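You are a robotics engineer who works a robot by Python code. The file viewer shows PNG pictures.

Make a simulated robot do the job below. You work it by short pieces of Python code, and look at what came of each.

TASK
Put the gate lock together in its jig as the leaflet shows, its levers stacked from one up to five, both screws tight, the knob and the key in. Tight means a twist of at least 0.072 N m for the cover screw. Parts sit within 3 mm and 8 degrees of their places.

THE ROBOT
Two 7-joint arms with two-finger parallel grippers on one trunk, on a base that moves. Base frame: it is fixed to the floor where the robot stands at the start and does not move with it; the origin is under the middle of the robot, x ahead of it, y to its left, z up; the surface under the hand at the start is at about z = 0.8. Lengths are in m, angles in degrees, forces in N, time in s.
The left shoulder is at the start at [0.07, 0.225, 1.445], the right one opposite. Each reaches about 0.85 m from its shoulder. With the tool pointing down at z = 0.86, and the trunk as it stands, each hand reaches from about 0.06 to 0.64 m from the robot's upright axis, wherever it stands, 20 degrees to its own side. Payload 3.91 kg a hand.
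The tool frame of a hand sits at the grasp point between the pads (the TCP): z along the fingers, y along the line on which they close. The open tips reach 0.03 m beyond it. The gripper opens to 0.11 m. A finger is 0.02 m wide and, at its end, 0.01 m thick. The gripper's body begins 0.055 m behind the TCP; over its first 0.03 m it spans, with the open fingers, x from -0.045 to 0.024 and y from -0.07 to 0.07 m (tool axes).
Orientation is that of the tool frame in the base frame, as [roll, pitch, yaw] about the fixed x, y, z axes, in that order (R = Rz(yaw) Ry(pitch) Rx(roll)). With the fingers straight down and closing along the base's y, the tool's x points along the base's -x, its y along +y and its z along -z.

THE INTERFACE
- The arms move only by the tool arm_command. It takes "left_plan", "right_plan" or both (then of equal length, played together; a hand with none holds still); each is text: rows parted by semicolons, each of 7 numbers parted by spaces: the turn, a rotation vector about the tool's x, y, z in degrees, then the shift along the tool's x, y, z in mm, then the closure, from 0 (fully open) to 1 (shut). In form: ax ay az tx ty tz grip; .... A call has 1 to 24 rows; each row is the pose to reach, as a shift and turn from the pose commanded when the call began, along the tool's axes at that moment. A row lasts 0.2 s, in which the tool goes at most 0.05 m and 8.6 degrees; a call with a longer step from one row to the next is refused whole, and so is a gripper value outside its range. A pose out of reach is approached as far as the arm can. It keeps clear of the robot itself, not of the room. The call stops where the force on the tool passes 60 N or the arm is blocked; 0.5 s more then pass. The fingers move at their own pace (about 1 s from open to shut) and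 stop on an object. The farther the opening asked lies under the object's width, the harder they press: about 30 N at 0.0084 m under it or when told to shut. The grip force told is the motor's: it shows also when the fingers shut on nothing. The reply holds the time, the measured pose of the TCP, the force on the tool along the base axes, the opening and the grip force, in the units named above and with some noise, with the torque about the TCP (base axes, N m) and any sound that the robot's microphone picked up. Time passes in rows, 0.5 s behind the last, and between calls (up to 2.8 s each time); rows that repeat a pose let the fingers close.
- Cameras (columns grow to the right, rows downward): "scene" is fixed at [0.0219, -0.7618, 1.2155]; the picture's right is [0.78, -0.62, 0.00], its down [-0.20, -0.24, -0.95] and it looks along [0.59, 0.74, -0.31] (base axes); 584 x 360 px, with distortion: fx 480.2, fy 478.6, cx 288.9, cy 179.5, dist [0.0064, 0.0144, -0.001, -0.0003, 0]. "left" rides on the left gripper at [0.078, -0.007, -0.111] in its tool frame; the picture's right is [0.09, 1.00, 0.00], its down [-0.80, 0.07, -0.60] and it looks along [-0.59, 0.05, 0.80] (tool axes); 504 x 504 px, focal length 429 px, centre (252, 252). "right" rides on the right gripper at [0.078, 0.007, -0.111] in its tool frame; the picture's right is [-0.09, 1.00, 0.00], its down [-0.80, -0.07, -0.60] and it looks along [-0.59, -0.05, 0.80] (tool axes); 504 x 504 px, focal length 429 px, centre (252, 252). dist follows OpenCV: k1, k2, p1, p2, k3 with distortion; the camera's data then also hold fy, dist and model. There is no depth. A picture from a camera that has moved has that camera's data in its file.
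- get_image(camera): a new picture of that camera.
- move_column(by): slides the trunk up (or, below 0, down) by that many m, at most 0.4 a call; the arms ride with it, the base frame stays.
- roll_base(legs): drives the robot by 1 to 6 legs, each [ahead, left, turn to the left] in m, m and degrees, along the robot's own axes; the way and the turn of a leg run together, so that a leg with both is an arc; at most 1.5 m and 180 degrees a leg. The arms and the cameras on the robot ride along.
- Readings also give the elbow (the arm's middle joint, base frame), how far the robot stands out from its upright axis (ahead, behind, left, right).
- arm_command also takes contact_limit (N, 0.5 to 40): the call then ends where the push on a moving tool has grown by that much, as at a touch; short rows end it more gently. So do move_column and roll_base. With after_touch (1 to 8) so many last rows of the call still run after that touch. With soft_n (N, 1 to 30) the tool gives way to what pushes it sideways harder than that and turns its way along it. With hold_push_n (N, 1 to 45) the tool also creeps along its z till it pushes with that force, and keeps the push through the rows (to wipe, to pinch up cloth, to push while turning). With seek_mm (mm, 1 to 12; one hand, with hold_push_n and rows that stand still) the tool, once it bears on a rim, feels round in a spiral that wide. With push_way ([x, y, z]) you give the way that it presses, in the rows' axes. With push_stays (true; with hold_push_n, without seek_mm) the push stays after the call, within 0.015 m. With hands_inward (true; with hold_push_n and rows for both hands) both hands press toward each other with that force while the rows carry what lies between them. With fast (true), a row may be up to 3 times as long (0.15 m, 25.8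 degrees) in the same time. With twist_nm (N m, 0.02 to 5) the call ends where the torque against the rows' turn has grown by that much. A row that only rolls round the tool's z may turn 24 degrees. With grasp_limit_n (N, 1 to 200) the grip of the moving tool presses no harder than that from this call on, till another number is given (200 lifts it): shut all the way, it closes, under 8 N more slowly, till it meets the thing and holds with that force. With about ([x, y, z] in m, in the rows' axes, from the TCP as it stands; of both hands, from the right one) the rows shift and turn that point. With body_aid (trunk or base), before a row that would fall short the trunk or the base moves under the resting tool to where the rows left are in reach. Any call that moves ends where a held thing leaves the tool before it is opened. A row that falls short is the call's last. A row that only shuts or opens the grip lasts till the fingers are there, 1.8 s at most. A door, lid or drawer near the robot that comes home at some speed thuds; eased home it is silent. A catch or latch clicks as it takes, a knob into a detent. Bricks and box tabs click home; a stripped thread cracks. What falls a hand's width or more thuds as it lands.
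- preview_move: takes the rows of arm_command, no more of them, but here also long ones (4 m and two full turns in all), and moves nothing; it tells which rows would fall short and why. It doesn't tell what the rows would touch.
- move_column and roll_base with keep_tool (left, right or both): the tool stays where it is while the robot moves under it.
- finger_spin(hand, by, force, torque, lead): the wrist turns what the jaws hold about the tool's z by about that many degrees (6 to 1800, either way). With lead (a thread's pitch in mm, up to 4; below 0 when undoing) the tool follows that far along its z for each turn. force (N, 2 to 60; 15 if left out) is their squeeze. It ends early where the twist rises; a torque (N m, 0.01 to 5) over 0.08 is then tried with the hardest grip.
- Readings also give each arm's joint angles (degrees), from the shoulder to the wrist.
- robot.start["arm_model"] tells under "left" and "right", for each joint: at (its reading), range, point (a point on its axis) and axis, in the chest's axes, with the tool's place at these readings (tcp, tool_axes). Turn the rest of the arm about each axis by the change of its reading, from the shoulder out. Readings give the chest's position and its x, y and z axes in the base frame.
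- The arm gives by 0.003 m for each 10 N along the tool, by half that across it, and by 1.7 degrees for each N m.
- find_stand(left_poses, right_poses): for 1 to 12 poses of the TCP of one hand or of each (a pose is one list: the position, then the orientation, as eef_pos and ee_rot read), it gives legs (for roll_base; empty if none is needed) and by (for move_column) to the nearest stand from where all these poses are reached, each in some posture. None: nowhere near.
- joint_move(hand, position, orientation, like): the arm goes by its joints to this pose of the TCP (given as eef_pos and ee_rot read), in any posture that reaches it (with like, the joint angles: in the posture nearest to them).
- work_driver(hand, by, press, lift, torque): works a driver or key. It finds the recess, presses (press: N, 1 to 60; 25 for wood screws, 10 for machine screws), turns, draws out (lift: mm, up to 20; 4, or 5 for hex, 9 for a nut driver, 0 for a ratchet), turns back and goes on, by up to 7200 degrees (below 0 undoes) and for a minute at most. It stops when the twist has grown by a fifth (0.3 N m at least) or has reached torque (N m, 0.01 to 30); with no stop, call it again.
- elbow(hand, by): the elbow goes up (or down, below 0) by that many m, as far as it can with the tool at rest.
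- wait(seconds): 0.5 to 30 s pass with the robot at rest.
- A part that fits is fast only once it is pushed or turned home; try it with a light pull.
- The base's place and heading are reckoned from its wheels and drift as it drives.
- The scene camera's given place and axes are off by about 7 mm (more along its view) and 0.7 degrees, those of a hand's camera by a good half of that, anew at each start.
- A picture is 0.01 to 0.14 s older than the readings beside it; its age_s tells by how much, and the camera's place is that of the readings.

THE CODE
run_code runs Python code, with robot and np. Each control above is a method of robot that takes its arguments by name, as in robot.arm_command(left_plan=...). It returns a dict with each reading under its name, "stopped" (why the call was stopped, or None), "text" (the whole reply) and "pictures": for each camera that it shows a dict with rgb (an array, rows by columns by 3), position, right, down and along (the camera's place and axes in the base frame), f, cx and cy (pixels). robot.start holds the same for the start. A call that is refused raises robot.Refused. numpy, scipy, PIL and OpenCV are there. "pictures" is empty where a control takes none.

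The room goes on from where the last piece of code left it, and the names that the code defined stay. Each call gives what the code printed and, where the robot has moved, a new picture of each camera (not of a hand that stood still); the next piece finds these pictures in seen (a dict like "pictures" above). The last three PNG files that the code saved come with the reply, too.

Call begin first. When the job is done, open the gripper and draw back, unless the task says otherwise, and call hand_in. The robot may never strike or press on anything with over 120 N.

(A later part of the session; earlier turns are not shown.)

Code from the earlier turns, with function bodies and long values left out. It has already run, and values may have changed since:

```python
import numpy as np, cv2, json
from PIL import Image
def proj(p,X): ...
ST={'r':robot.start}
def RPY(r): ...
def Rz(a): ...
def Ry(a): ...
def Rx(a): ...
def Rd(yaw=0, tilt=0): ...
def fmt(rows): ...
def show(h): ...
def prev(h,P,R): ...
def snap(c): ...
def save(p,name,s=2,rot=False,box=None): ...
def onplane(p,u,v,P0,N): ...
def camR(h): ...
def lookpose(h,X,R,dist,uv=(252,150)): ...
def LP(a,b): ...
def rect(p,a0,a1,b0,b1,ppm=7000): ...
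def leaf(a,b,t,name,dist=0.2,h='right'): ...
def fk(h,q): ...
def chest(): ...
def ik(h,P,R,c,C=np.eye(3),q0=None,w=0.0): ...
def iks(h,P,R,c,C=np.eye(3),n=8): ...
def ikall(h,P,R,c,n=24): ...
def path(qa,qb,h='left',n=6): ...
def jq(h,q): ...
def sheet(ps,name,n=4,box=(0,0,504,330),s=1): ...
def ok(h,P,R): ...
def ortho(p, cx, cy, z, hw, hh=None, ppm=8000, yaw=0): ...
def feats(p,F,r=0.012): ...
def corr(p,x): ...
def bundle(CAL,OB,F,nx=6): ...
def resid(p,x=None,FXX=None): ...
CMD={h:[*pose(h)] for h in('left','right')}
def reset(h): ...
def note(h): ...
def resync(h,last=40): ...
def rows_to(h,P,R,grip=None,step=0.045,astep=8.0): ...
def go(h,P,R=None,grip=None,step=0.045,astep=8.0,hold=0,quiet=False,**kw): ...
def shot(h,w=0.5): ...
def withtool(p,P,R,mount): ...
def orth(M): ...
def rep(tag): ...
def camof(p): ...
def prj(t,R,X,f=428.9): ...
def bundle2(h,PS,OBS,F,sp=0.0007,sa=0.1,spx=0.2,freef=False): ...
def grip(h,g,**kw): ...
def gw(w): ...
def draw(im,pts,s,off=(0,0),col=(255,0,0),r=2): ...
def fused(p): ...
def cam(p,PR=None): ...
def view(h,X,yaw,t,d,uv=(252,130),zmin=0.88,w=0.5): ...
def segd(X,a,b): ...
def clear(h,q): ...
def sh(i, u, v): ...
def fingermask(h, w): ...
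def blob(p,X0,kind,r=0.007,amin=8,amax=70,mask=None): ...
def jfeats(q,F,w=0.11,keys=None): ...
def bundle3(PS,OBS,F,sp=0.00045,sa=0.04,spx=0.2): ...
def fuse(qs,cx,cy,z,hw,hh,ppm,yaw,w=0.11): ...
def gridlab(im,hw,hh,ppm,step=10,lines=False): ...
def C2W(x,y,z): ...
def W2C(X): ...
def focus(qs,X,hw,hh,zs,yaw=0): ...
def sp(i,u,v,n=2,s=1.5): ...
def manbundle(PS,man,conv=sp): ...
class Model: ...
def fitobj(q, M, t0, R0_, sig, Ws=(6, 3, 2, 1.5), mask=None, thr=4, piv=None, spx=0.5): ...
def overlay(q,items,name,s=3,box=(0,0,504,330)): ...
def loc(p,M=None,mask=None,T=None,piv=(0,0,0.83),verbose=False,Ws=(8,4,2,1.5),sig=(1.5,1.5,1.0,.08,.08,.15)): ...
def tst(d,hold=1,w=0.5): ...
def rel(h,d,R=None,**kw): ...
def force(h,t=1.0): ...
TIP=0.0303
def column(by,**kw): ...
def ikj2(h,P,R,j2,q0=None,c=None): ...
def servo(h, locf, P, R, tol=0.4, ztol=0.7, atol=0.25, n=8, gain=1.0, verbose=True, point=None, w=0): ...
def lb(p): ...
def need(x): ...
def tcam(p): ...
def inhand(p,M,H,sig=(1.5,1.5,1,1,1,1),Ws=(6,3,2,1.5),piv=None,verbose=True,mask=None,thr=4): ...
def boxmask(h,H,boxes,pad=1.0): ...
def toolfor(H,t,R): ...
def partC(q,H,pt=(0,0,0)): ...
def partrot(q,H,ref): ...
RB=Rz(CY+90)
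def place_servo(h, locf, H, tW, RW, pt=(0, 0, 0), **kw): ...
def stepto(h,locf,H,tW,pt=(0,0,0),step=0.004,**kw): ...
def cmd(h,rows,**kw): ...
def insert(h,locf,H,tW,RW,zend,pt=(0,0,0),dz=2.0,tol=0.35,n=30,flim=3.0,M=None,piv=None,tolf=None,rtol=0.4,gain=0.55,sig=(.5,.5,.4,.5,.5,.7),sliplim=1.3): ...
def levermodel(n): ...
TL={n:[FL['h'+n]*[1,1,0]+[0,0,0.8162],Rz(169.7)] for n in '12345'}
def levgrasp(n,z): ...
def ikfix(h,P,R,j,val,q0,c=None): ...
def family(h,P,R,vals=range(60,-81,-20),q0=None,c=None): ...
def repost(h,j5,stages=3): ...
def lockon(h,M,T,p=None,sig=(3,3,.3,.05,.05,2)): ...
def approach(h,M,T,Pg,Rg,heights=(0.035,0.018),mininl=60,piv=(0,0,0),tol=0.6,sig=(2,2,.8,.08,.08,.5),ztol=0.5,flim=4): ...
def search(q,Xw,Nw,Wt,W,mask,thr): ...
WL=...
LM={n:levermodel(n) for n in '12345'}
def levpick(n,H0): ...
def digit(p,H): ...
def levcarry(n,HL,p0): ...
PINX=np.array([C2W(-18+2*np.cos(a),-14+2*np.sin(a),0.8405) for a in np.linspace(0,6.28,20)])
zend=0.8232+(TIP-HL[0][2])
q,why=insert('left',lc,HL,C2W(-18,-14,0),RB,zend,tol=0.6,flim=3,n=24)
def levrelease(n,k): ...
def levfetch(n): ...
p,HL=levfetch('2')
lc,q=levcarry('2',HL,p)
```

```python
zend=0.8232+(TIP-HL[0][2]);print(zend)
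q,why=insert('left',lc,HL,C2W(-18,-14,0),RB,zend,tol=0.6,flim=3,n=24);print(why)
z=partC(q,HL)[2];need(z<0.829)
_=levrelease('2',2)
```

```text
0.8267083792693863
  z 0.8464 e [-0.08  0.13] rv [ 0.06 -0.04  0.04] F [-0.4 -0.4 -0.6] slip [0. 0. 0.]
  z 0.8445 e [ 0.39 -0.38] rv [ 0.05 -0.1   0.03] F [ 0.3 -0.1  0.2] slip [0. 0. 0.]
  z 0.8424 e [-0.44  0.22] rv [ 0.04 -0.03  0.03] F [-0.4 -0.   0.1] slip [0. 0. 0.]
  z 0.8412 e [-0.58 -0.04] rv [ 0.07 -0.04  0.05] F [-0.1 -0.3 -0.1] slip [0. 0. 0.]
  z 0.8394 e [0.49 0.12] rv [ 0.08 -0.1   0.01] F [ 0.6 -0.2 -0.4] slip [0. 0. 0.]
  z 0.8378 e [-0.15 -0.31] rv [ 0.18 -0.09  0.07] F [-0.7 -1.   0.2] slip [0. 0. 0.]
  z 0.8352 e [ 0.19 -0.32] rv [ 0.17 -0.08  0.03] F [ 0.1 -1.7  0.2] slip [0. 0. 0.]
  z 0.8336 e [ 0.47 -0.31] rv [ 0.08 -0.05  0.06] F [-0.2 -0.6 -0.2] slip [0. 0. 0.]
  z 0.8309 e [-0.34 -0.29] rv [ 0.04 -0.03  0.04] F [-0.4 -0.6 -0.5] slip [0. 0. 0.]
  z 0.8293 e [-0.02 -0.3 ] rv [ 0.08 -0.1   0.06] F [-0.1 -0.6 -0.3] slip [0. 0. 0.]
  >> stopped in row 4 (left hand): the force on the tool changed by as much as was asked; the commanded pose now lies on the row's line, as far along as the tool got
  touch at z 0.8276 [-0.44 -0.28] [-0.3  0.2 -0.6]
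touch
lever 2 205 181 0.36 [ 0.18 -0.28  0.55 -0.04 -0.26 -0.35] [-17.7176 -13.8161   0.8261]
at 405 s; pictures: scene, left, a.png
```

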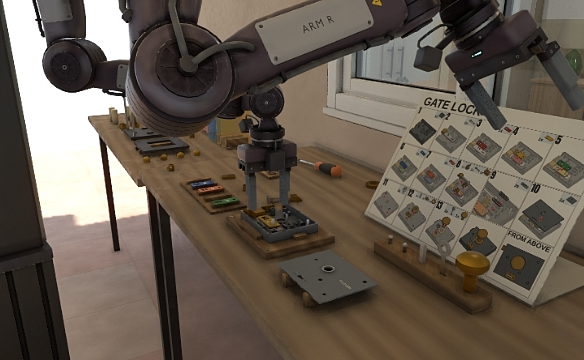

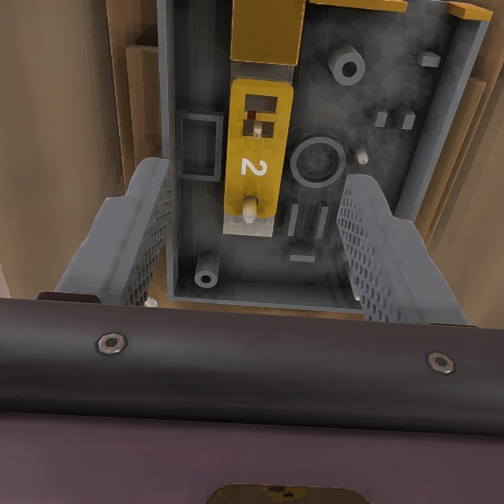

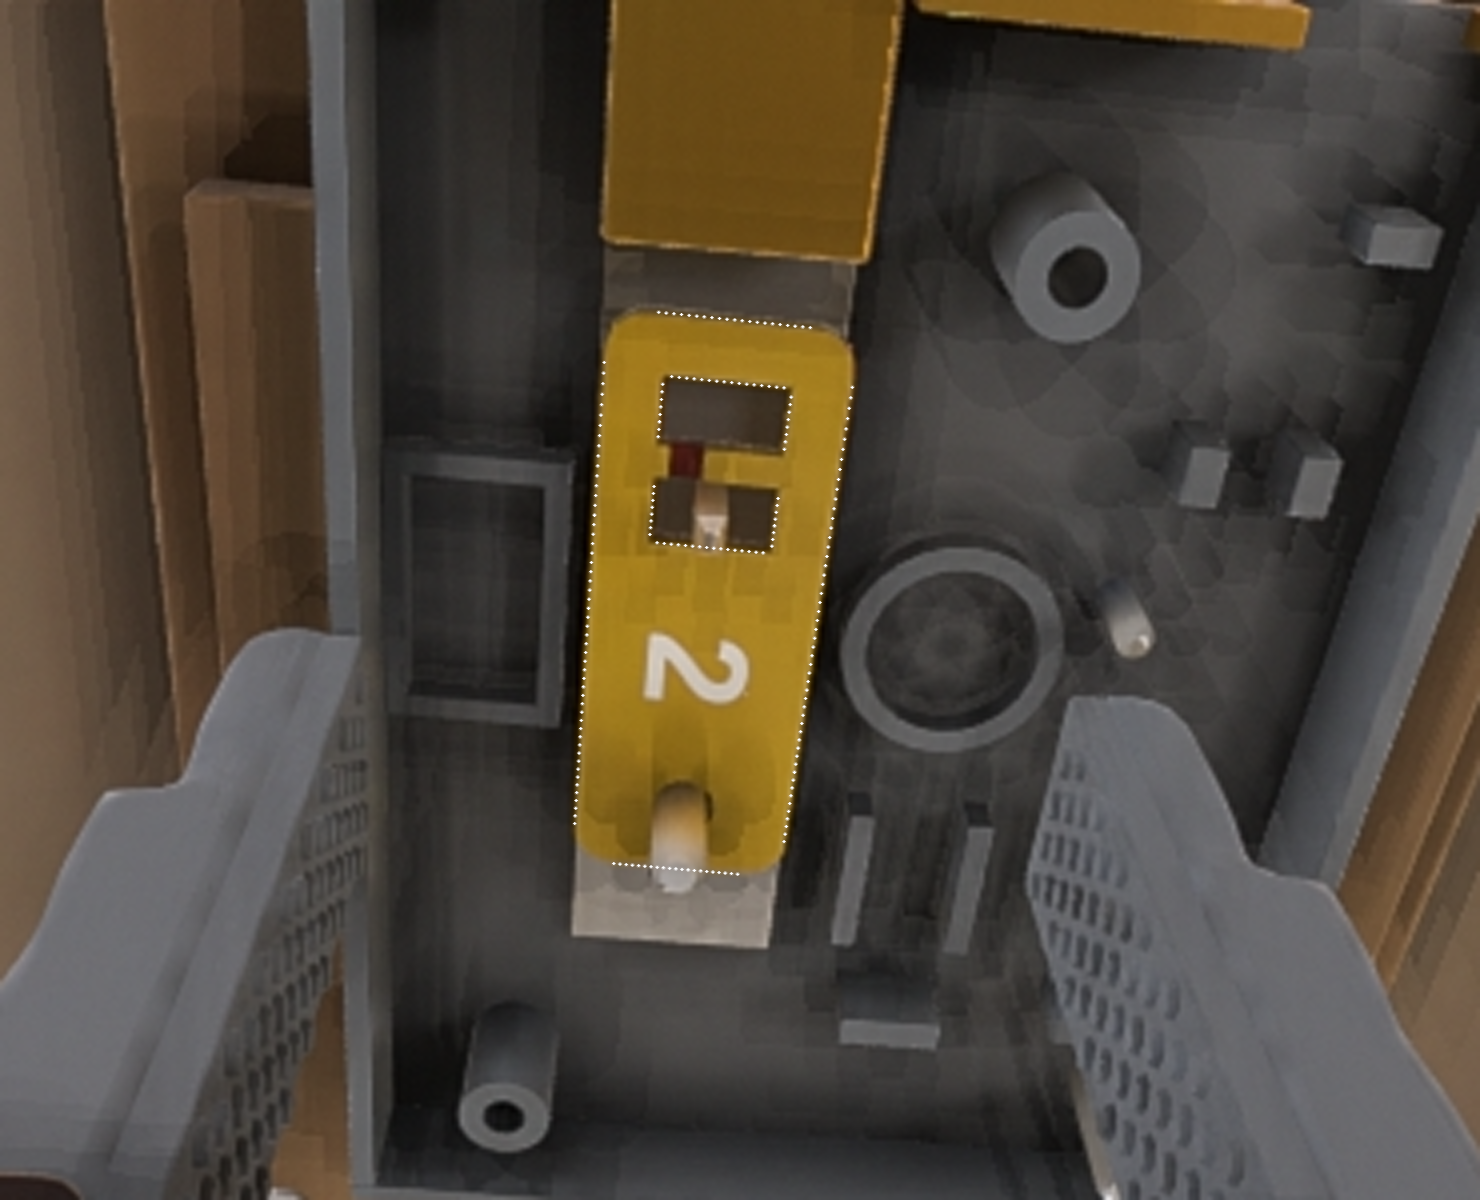

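```python
def levall(n,seat):
    p,HL=levfetch(n)
    lc,q=levcarry(n,HL,p)
    zend=seat+max(0.0006,TIP-HL[0][2]-0.002);print('zend',zend)
    q,why=insert('left',lc,HL,C2W(-18,-14,0),RB,zend,tol=0.6,flim=3,n=24);print(why)
    z=partC(q,HL)[2]
    return HL,lc,q,z,zend
HL,lc,q,z,zend=levall('3',0.8282)
need(z<zend+0.0015)
_=levrelease('3',3)
```

```text
lockon 242 224 0.2 [ 0.22 -0.49 -0.01 -0.   -0.01  0.01]
  approach [  0.27   0.93 -15.66]
  servo [ 0.32  0.02 -1.57] [ 0.03  0.27 -0.31] 231 0.21
  servo [ 0.11 -0.06 -0.74] [ 0.02  0.33 -0.32] 230 0.18
  servo [-0.44 -0.3  -1.36] [-0.32  0.    0.04] 234 0.22
  servo [-0.41  0.16 -0.01] [ 0.17 -0.08  0.  ] 231 0.2
[-0.0216  0.0002  0.0263] [-10.8, -7.3, -8.6, 84.7, 30.2, -72.8, -32.1]
left pos [0.5642, 0.161, 0.8418] rot [-179.8, -0.1, 169.8] F [-0.4, 1.2, -0.3] T [0.02, 0.0, 0.01] w 0.0232 gf 29.4 t 415.4
inhand 209 165 0.36 t [-22.15   0.03  25.79] rot [-0.18  0.19  0.08] dv [-0.56 -0.    0.44  0.    0.14  0.08] sd [0.15 0.04 0.29 0.39 0.25 0.11]
left pos [0.5629, 0.1628, 0.8579] rot [-179.8, -0.1, 169.8] F [0.5, -0.4, -1.6] T [-0.01, 0.01, -0.01] w 0.0232 gf 30.2 t 417.2
inhand 189 148 0.28 t [-22.04   0.01  25.69] rot [-0.2   0.26  0.04] dv [ 0.11  0.01  0.07 -0.02  0.07 -0.04] sd [0.16 0.04 0.31 0.47 0.28 0.11]
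  servo [ 1.17 -0.93 -5.33] [ 0.05 -0.32  0.15] 312 0.2
  servo [-0.86  0.4  -2.  ] [ 0.31  0.12 -0.38] 301 0.21
  servo [ 0.07 -0.38 -0.75] [-0.14  0.26  0.12] 300 0.21
[1.1, -0.5, -40.6, 79.2, 1.0, -80.4, -60.9]
zend 0.8308091455720755
  z 0.8472 e [ 0.14 -0.37] rv [-0.14  0.26  0.13] F [0.2 0.2 0.2] slip [0. 0. 0.]
  z 0.8456 e [-0.66  0.46] rv [-0.12  0.31  0.14] F [ 0.   0.1 -0.3] slip [0. 0. 0.]
  z 0.8455 e [-0.6   0.38] rv [-0.13  0.29  0.14] F [ 0.3 -0.1 -0.7] slip [0. 0. 0.]
  z 0.8455 e [ 0.14 -0.17] rv [-0.11  0.32  0.13] F [-0.1 -0.  -0.5] slip [0. 0. 0.]
  z 0.8436 e [ 1.17 -0.38] rv [-0.1   0.31  0.13] F [ 0.1 -0.  -0.2] slip [0. 0. 0.]
  z 0.8442 e [ 0.41 -0.16] rv [-0.1   0.29  0.14] F [ 0.1 -0.4 -0.4] slip [0. 0. 0.]
  z 0.8417 e [0.76 0.39] rv [-0.15  0.17  0.12] F [-0.   0.1 -0.4] slip [0. 0. 0.]
  z 0.8417 e [-0.37  0.81] rv [-0.17  0.18  0.14] F [ 0.  -0.1 -0.1] slip [0. 0. 0.]
  z 0.8416 e [0.43 0.26] rv [-0.21  0.2   0.13] F [-0.  -0.1 -0.4] slip [0. 0. 0.]
  z 0.8396 e [-0.48 -0.09] rv [-0.15  0.16  0.16] F [-0.3 -0.8 -0. ] slip [0. 0. 0.]
  z 0.8381 e [-0.18 -0.06] rv [-0.2   0.14  0.11] F [-0.1 -0.4 -0.3] slip [0. 0. 0.]
  z 0.8347 e [-0.21 -0.08] rv [-0.16  0.16  0.15] F [ 0.1  0.1 -0.4] slip [0. 0. 0.]
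  z 0.8339 e [ 0.42 -0.1 ] rv [-0.07  0.17  0.14] F [-0.1 -1.5 -0.2] slip [0. 0. 0.]
  >> stopped in row 4 (left hand): the force on the tool changed by as much as was asked; the commanded pose now lies on the row's line, as far along as the tool got
  touch at z 0.8319 [-0.49 -0.07] [-0.4 -1.4 -0.1]
touch
lever 3 202 192 0.34 [ 0.2  -0.17  0.74 -0.05 -0.24 -0.58] [-17.8348 -13.802    0.8287]
at 445 s; pictures: scene, left, a.png
```

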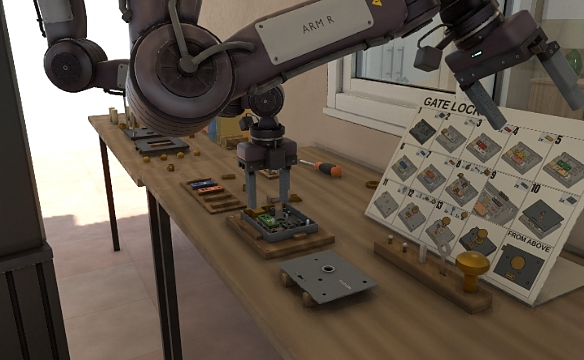

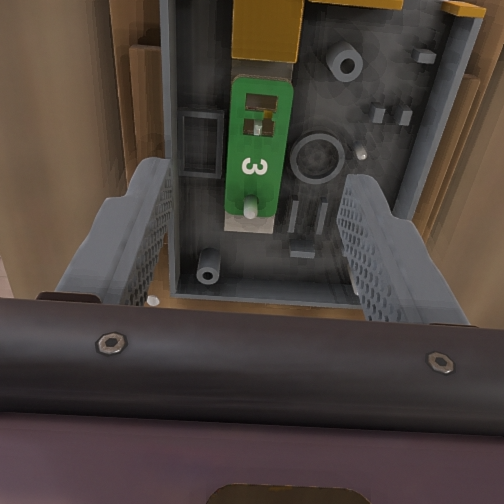

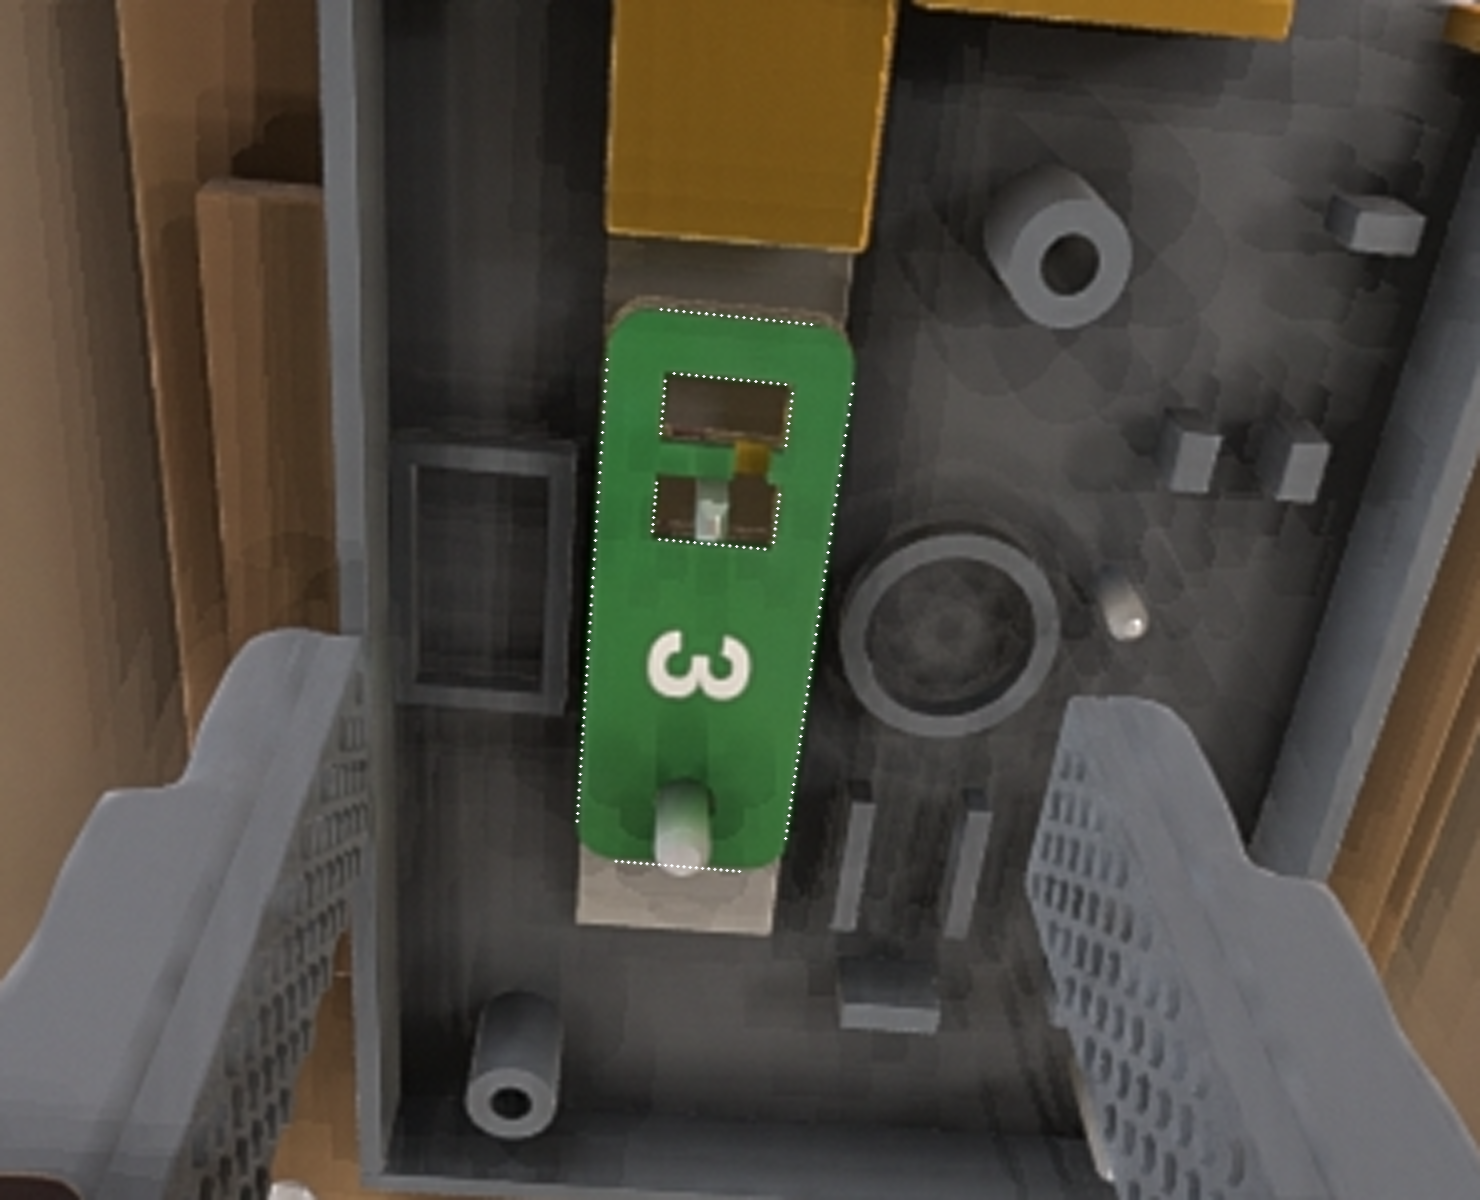

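```python
HL,lc,q,z,zend=levall('4',0.8308)
need(z<zend+0.0015)
_=levrelease('4',4)
```

```text
lockon 242 225 0.29 [-0.48  0.28  0.38 -0.   -0.    0.03]
  approach [  0.54   0.25 -17.78]
  servo [ 0.27 -0.66  0.03] [ 0.08 -0.32  0.16] 223 0.22
[-0.0225 -0.0005  0.0261] [-4.2, -6.0, 16.4, 81.3, 18.2, -75.0, -44.9]
left pos [0.5851, 0.3112, 0.8434] rot [179.9, 0.3, 169.6] F [-0.7, -0.3, -0.4] T [0.01, 0.01, -0.01] w 0.0232 gf 29.6 t 453.1
inhand 204 171 0.28 t [-22.92   0.09  26.78] rot [-0.2  -0.28  0.27] dv [-0.4  -0.04 -0.44 -0.06 -0.58  0.1 ] sd [0.15 0.04 0.29 0.38 0.24 0.11]
left pos [0.5847, 0.311, 0.8584] rot [179.9, 0.3, 169.6] F [-0.6, -0.1, 0.8] T [0.0, -0.01, 0.02] w 0.0232 gf 30.3 t 455.1
inhand 187 149 0.33 t [-22.93   0.09  26.79] rot [-0.29 -0.38  0.25] dv [-0.01 -0.01  0.02 -0.09 -0.11 -0.01] sd [0.16 0.04 0.3  0.47 0.27 0.12]
  servo [-0.47 -0.03 -7.36] [-0.19  0.01  0.02] 315 0.18
  servo [ 0.39 -0.87 -2.04] [-0.25  0.01  0.02] 302 0.2
  servo [-0.5  -0.38 -1.47] [-0.2   0.05  0.04] 302 0.2
  servo [-0.55 -0.63 -0.48] [-0.16  0.    0.03] 300 0.18
  servo [-0.88 -0.44  0.48] [-0.23  0.01  0.01] 296 0.2
  servo [ 0.59 -0.6   0.35] [-0.24  0.04  0.02] 296 0.19
  servo [-0.38  0.09  0.29] [-0.22 -0.03  0.02] 298 0.21
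[1.1, -0.6, -39.2, 79.1, -3.0, -80.4, -58.5]
zend 0.8323058146995249
  z 0.8462 e [-0.4   0.02] rv [-0.22 -0.04  0.02] F [ 0.1 -0.  -0.6] slip [0. 0. 0.]
  z 0.8445 e [ 0.29 -0.25] rv [-0.19  0.07  0.02] F [-0.   0.3 -0.2] slip [0. 0. 0.]
  z 0.8435 e [ 0.92 -0.73] rv [-0.23  0.02  0.01] F [ 0.   0.1 -0.5] slip [0. 0. 0.]
  z 0.8435 e [-0.2  -0.25] rv [-0.19  0.    0.02] F [ 0.1  0.1 -0.2] slip [0. 0. 0.]
  z 0.8404 e [-0.38  0.62] rv [-0.24 -0.    0.02] F [-0.2 -0.  -0.1] slip [0. 0. 0.]
  z 0.8405 e [-0.41  0.59] rv [-0.25 -0.    0.02] F [-0.1 -0.1 -0.6] slip [0. 0. 0.]
  z 0.8404 e [-0.48 -0.28] rv [-0.18 -0.03  0.11] F [-1.2  0.3 -0.2] slip [0. 0. 0.]
  z 0.8395 e [ 0.14 -0.05] rv [-0.23 -0.05  0.  ] F [-0.1 -0.  -0.2] slip [0. 0. 0.]
  z 0.8366 e [ 0.28 -0.29] rv [-0.12  0.02  0.02] F [ 0.2 -1.5 -0.3] slip [0. 0. 0.]
  z 0.8358 e [-0.51  0.04] rv [-0.2  -0.05  0.04] F [-0.3  0.6 -0.6] slip [0. 0. 0.]
  z 0.8322 e [0.38 0.53] rv [-0.21 -0.01  0.05] F [ 0.1 -0.   0.2] slip [0. 0. 0.]
end
lever 4 210 192 0.26 [-0.33  0.33  0.97 -0.01 -0.32 -0.11] [-18.3274 -14.3319   0.8314]
at 482 s; pictures: scene, a.png
```

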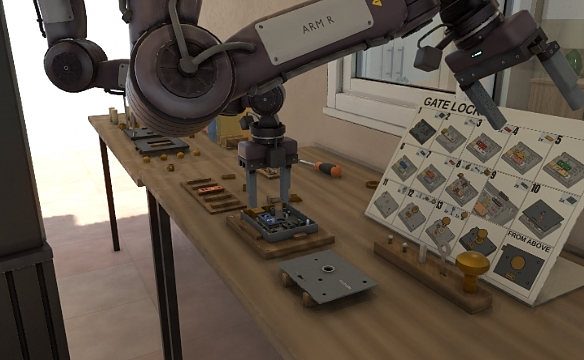

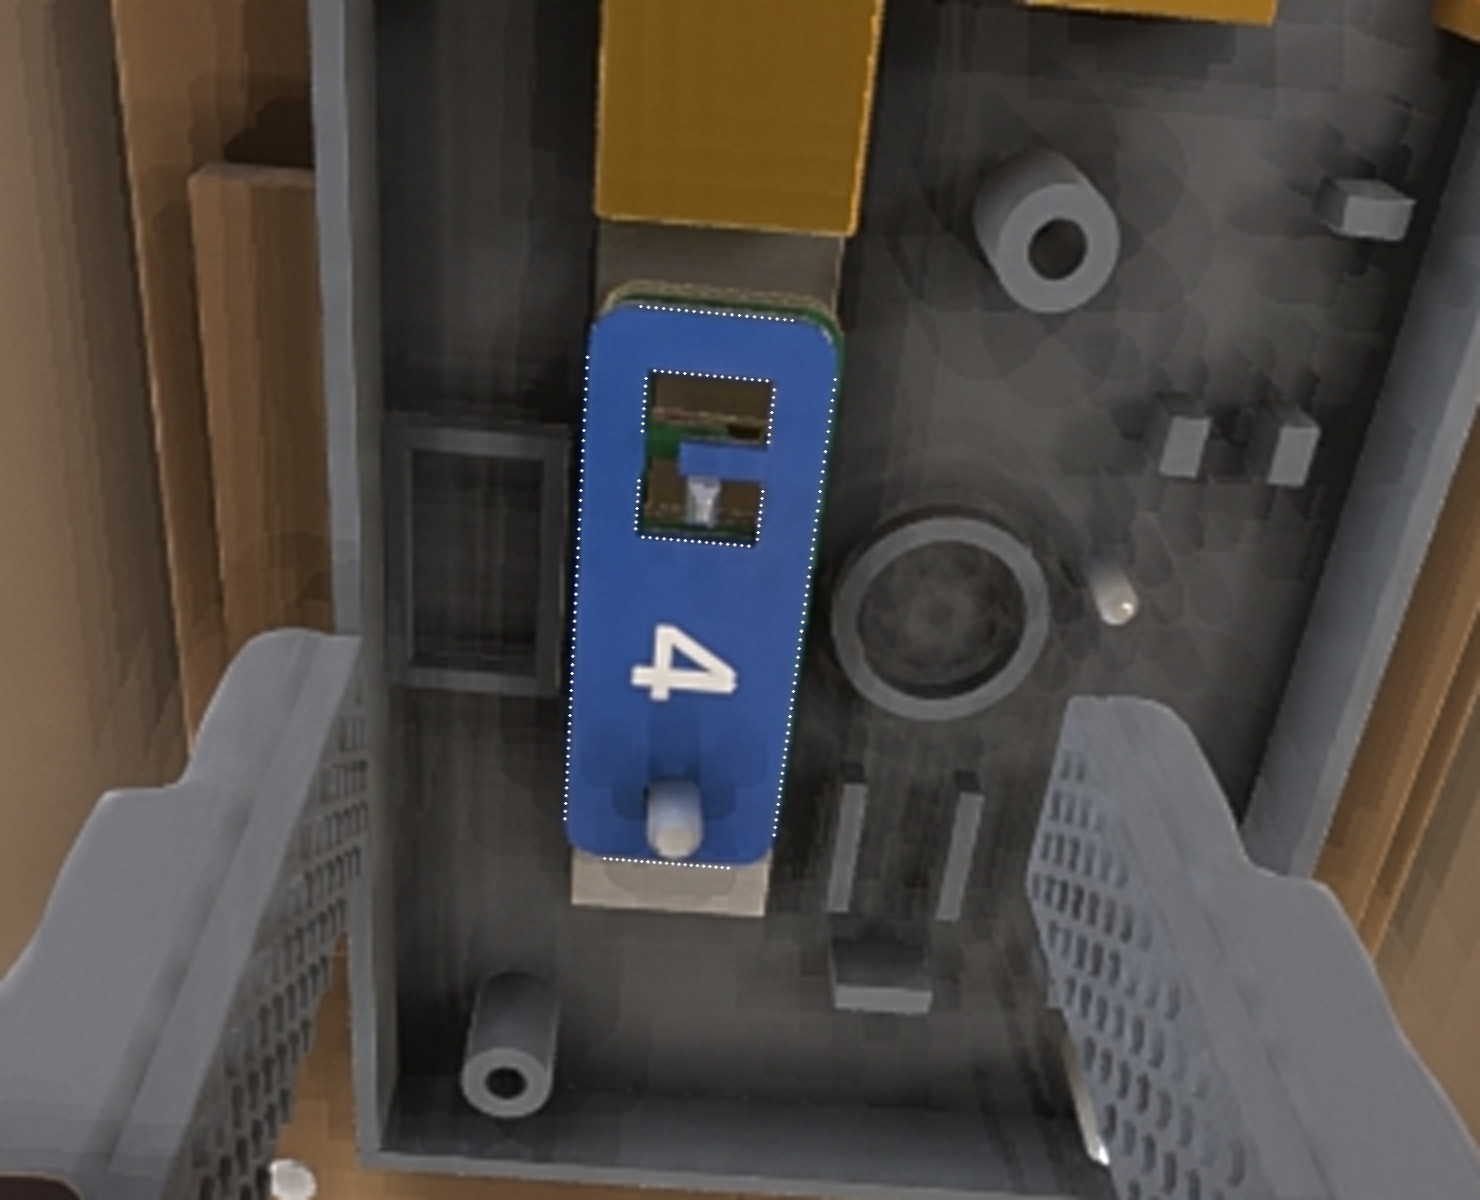

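```python
HL,lc,q,z,zend=levall('5',0.8332)
need(z<zend+0.0015)
_=levrelease('5',5)
```

```text
lockon 242 221 0.29 [-0.28  0.88  0.34 -0.   -0.    0.05]
  approach [  0.69  -0.49 -17.63]
  servo [ 0.82 -0.48 -2.51] [-0.33  0.18  0.27] 224 0.22
  servo [ 0.07  0.52 -1.72] [ 0.07 -0.21 -0.24] 221 0.24
  servo [ 0.19 -0.04  0.51] [ 0.09 -0.16 -0.22] 220 0.21
[-0.0223 -0.      0.0257] [-7.2, -6.7, 8.0, 83.4, 21.1, -74.4, -39.2]
left pos [0.5812, 0.2603, 0.8432] rot [180.0, -0.4, 169.9] F [-0.1, 0.8, -0.1] T [0.02, -0.04, -0.01] w 0.0233 gf 30.0 t 491.9
inhand 206 180 0.16 t [-22.35  -0.17  25.84] rot [-0.14 -0.06 -0.24] dv [-0.09  0.16 -0.05 -0.02 -0.21 -0.02] sd [0.14 0.04 0.27 0.38 0.23 0.1 ]
left pos [0.5799, 0.2574, 0.8574] rot [180.0, -0.4, 169.9] F [-0.8, -0.2, 0.0] T [0.0, -0.01, 0.02] w 0.0233 gf 30.0 t 493.7
inhand 204 157 0.25 t [-21.83  -0.24  25.28] rot [-0.12  0.97 -0.34] dv [ 0.52  0.03  0.17  0.01  1.03 -0.1 ] sd [0.14 0.04 0.28 0.47 0.28 0.11]
  servo [ 0.6   1.79 -5.01] [-0.05 -0.12  0.06] 290 0.18
  servo [ 0.14 -0.81 -0.95] [-0.14 -0.25  0.09] 297 0.19
  servo [-0.19 -0.66 -0.07] [-0.12 -0.22  0.09] 288 0.2
  servo [ 0.2   0.11 -0.1 ] [-0.07 -0.17  0.1 ] 293 0.18
[2.1, -0.3, -41.1, 78.4, -1.8, -80.9, -57.2]
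zend 0.8362193151116505
  z 0.8466 e [0.18 0.14] rv [-0.07 -0.17  0.1 ] F [ 0.5 -0.1 -0.1] slip [0. 0. 0.]
  z 0.8439 e [ 0.64 -0.41] rv [-0.17 -0.19  0.07] F [ 0.2  0.3 -0.3] slip [0. 0. 0.]
  z 0.8449 e [0.05 0.85] rv [-0.08 -0.14  0.08] F [-0.  -0.7 -0.4] slip [0. 0. 0.]
  z 0.8450 e [-0.62 -0.08] rv [-0.08 -0.2   0.11] F [ 0.3  0.1 -0.1] slip [0. 0. 0.]
  z 0.8439 e [ 0.04 -0.6 ] rv [-0.15 -0.2   0.08] F [-0.2 -0.2 -0.3] slip [0. 0. 0.]
  z 0.8424 e [0.03 0.43] rv [-0.15 -0.19  0.08] F [-0.3  0.3 -0.2] slip [0. 0. 0.]
  z 0.8404 e [ 0.21 -0.13] rv [-0.14 -0.09  0.08] F [ 0.1 -0.1 -0.6] slip [0. 0. 0.]
  >> stopped in row 6 (left hand): the force on the tool changed by as much as was asked; the commanded pose now lies on the row's line, as far along as the tool got
  touch at z 0.8394 [ 0.25 -0.05] [0.  0.2 0.1]
touch
Traceback (most recent call last):
  File "code68", line 3, in <module>
    need(z<zend+0.0015)
    ~~~~^^^^^^^^^^^^^^^
  File "code49", line 6, in need
    if not x: raise RuntimeError('abort')
              ^^^^^^^^^^^^^^^^^^^^^^^^^^^
RuntimeError: abort
at 511 s; pictures: scene, left
```

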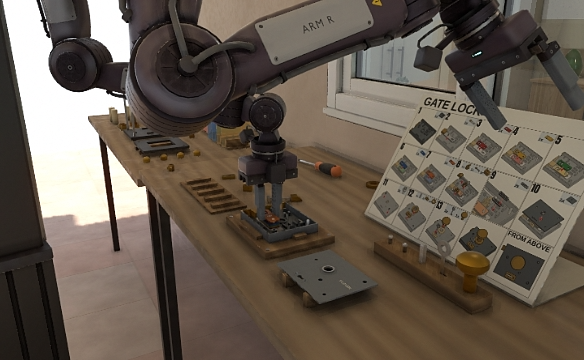

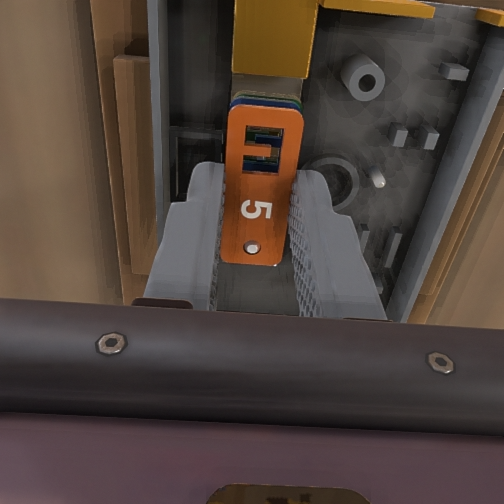

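```python
HL=[np.array([-22.35,-0.17,25.84])/1000,np.diag([1,-1,-1.])@RPY([-0.14,-0.06,-0.24])]
zend=0.8332+0.0022
q,why=insert('left',lc,HL,C2W(-18,-14,0),RB,zend,tol=0.45,flim=3.5,n=14,dz=1.5);print(why)
z=partC(q,HL)[2];need(z<zend+0.0015)
_=levrelease('5',5)
```

```text
z 0.8388 e [0.18 0.46] rv [-1.14  0.05  0.02] F [ 0.3  0.7 -0.1] slip [0. 0. 0.]
  z 0.8388 e [0.51 0.46] rv [-0.53  0.09  0.05] F [ 0.8  1.3 -0.6] slip [0. 0. 0.]
  z 0.8389 e [0.42 0.48] rv [-0.51  0.03  0.01] F [ 0.3  0.1 -0.4] slip [0. 0. 0.]
  z 0.8391 e [-0.22 -0.4 ] rv [0.15 0.06 0.01] F [-0.1 -0.1 -0.1] slip [0. 0. 0.]
  z 0.8398 e [-0.41 -0.22] rv [ 0.11 -0.08  0.12] F [-1.5  0.6 -0.6] slip [0. 0. 0.]
  z 0.8391 e [-0.37  0.46] rv [0.21 0.04 0.01] F [-0.6  1.1  0.4] slip [0. 0. 0.]
  z 0.8400 e [ 0.47 -0.1 ] rv [0.24 0.03 0.05] F [ 0.1 -0.1 -0.4] slip [0. 0. 0.]
  z 0.8399 e [-0.37  0.34] rv [0.17 0.04 0.05] F [-0.9  0.  -0.6] slip [0. 0. 0.]
  z 0.8400 e [-0.37  0.34] rv [0.17 0.05 0.05] F [-1.  -0.1 -0.4] slip [0. 0. 0.]
  z 0.8391 e [-0.37 -0.43] rv [0.18 0.   0.06] F [-1.4  0.4 -0.1] slip [0. 0. 0.]
  z 0.8391 e [-0.37 -0.44] rv [ 0.19 -0.    0.06] F [-1.2 -0.2 -0.3] slip [0. 0. 0.]
  z 0.8400 e [ 0.57 -0.22] rv [ 0.24  0.12 -0.01] F [ 0.8 -0.1 -0.4] slip [0. 0. 0.]
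  z 0.8390 e [ 0.46 -0.21] rv [0.21 0.12 0.06] F [-0.1 -0.  -0.3] slip [0. 0. 0.]
  z 0.8390 e [ 0.44 -0.23] rv [0.21 0.13 0.05] F [-0.1  0.3 -0.3] slip [0. 0. 0.]
n
Traceback (most recent call last):
  File "code69", line 5, in <module>
    z=partC(q,HL)[2];need(z<zend+0.0015)
                     ~~~~^^^^^^^^^^^^^^^
  File "code49", line 6, in need
    if not x: raise RuntimeError('abort')
              ^^^^^^^^^^^^^^^^^^^^^^^^^^^
RuntimeError: abort
at 525 s; pictures: scene
```

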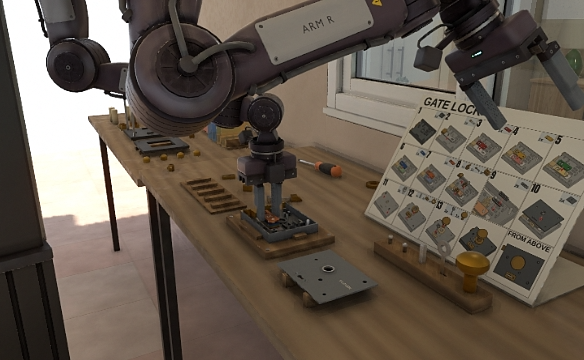

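```python
q,why=insert('left',lc,HL,C2W(-18,-14,0),RB,zend,tol=0.8,flim=3.5,n=8,dz=1.5);print(why)
z=partC(q,HL)[2];need(z<zend+0.0015)
_=levrelease('5',5)
```

```text
z 0.8381 e [ 0.15 -0.24] rv [0.2  0.07 0.02] F [ 0.  -0.  -0.4] slip [0. 0. 0.]
  z 0.8381 e [-0.32  0.41] rv [0.22 0.07 0.04] F [ 0.1 -0.  -0.5] slip [0. 0. 0.]
  z 0.8352 e [-0.35  0.13] rv [0.18 0.02 0.07] F [-0.6 -0.1  1.2] slip [0. 0. 0.]
end
lever 5 210 210 0.3 [-0.1  -0.44  0.48 -0.04 -0.31 -0.08] [-17.5582 -14.1037   0.8333]
at 531 s; pictures: scene, left, a.png
```

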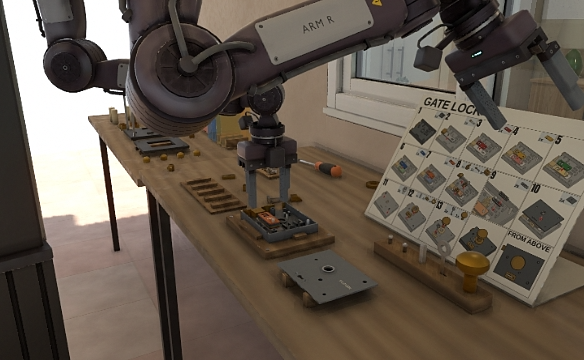

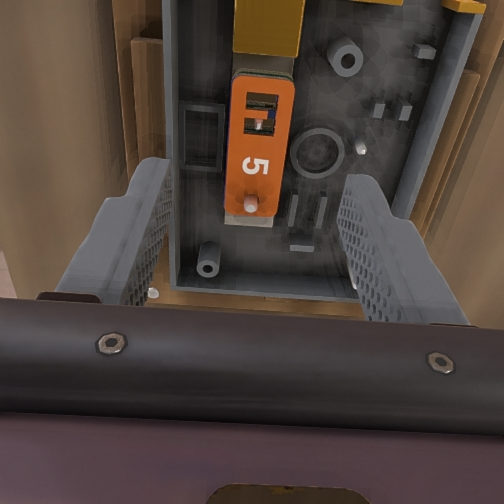

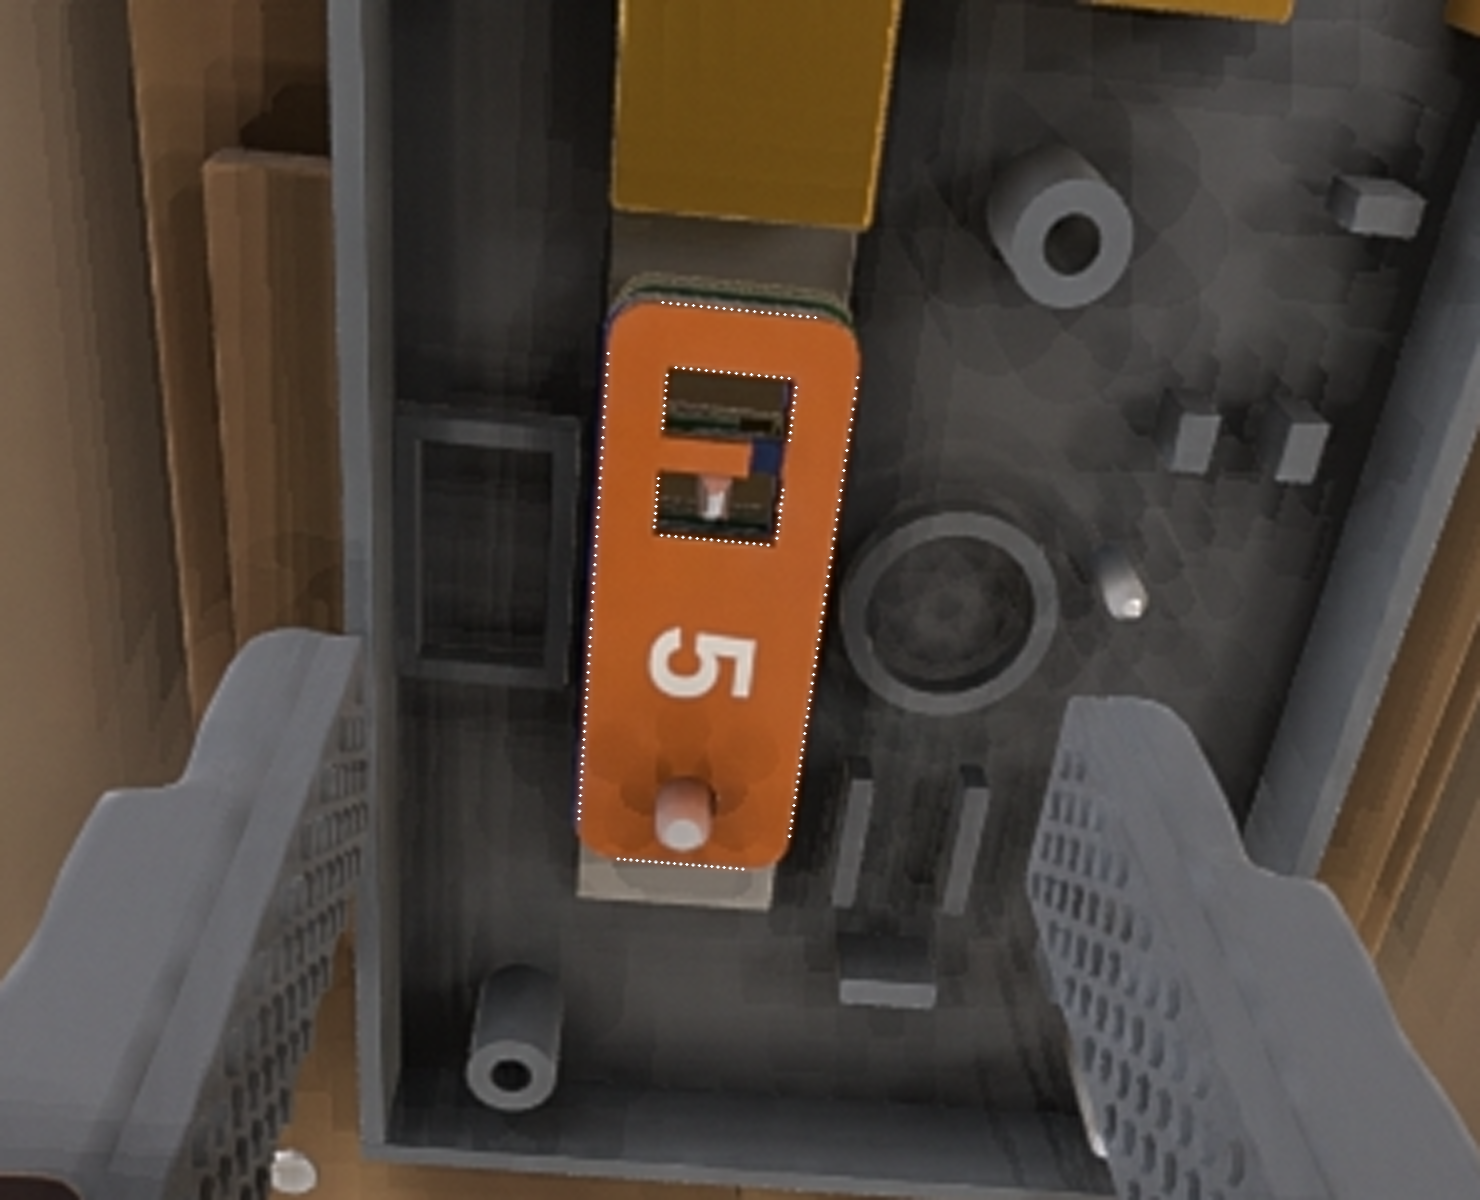

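```python
rel('left',(0,0,30),step=0.015,grip=0.0)
XF=np.array([0.603,0.528,0.812])
def view(h,X,yaw,t,d,uv=(252,130),zmin=0.875,w=0.5,step=0.03):
    R=Rd(yaw,t);P=lookpose(h,X,R,d,uv)
    assert P[2]>zmin,P
    if not ok(h,P,R):return None
    r=go(h,P,R,hold=1,quiet=True,step=step);p=shot(h,w);p['w']=ST['all'][h+'_grip_width'];return p
FV=[]
for yaw,t,d in [(-130,8,0.19),(-70,5,0.19),(-10,8,0.19),(50,5,0.19),(110,5,0.19)]:
    p=view('left',XF,yaw,t,d)
    if p: FV.append(p);print(yaw,t,p['tp'],p['q'])
def crops(PS,X,r=60,s=4,n=3,name='a.png'):
    ims=[];offs=[]
    for p in PS:
        u,v=np.round(proj(p if 'P' in p else cam(p),X)).astype(int);u=np.clip(u,r,504-r);v=np.clip(v,r,504-r)
        ims.append(cv2.resize(p['rgb'][v-r:v+r,u-r:u+r],None,fx=s,fy=s,interpolation=cv2.INTER_CUBIC));offs.append((u-r,v-r))
    while len(ims)%n: ims.append(ims[0]*0)
    Image.fromarray(np.vstack([np.hstack(ims[i:i+n]) for i in range(0,len(ims),n)])).save(name)
    L=2*r*s
    return lambda i,u,v: np.array([(u-L*(i%n)+.5)/s-.5+offs[i][0],(v-L*(i//n)+.5)/s-.5+offs[i][1]])
cvF=crops(FV,XF,r=52,s=5)
```

```text
-130 8 [0.5997 0.5233 0.8788] [15.4, 20.9, 39.9, 49.7, -39.8, -80.8, -135.3]
-70 5 [0.6049 0.5216 0.8809] [13.0, 11.6, 46.2, 61.1, -16.5, -80.0, -100.9]
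-10 8 [0.6041 0.5269 0.8814] [15.9, 3.7, 52.2, 66.1, 12.4, -74.7, -73.9]
50 5 [0.6035 0.5308 0.8801] [22.8, 3.0, 50.6, 60.5, 42.7, -66.8, -40.6]
110 5 [0.6003 0.5321 0.881 ] [35.5, 3.3, 63.4, 51.8, 61.2, -50.7, -5.6]
at 548 s; pictures: scene, left, a.png
```

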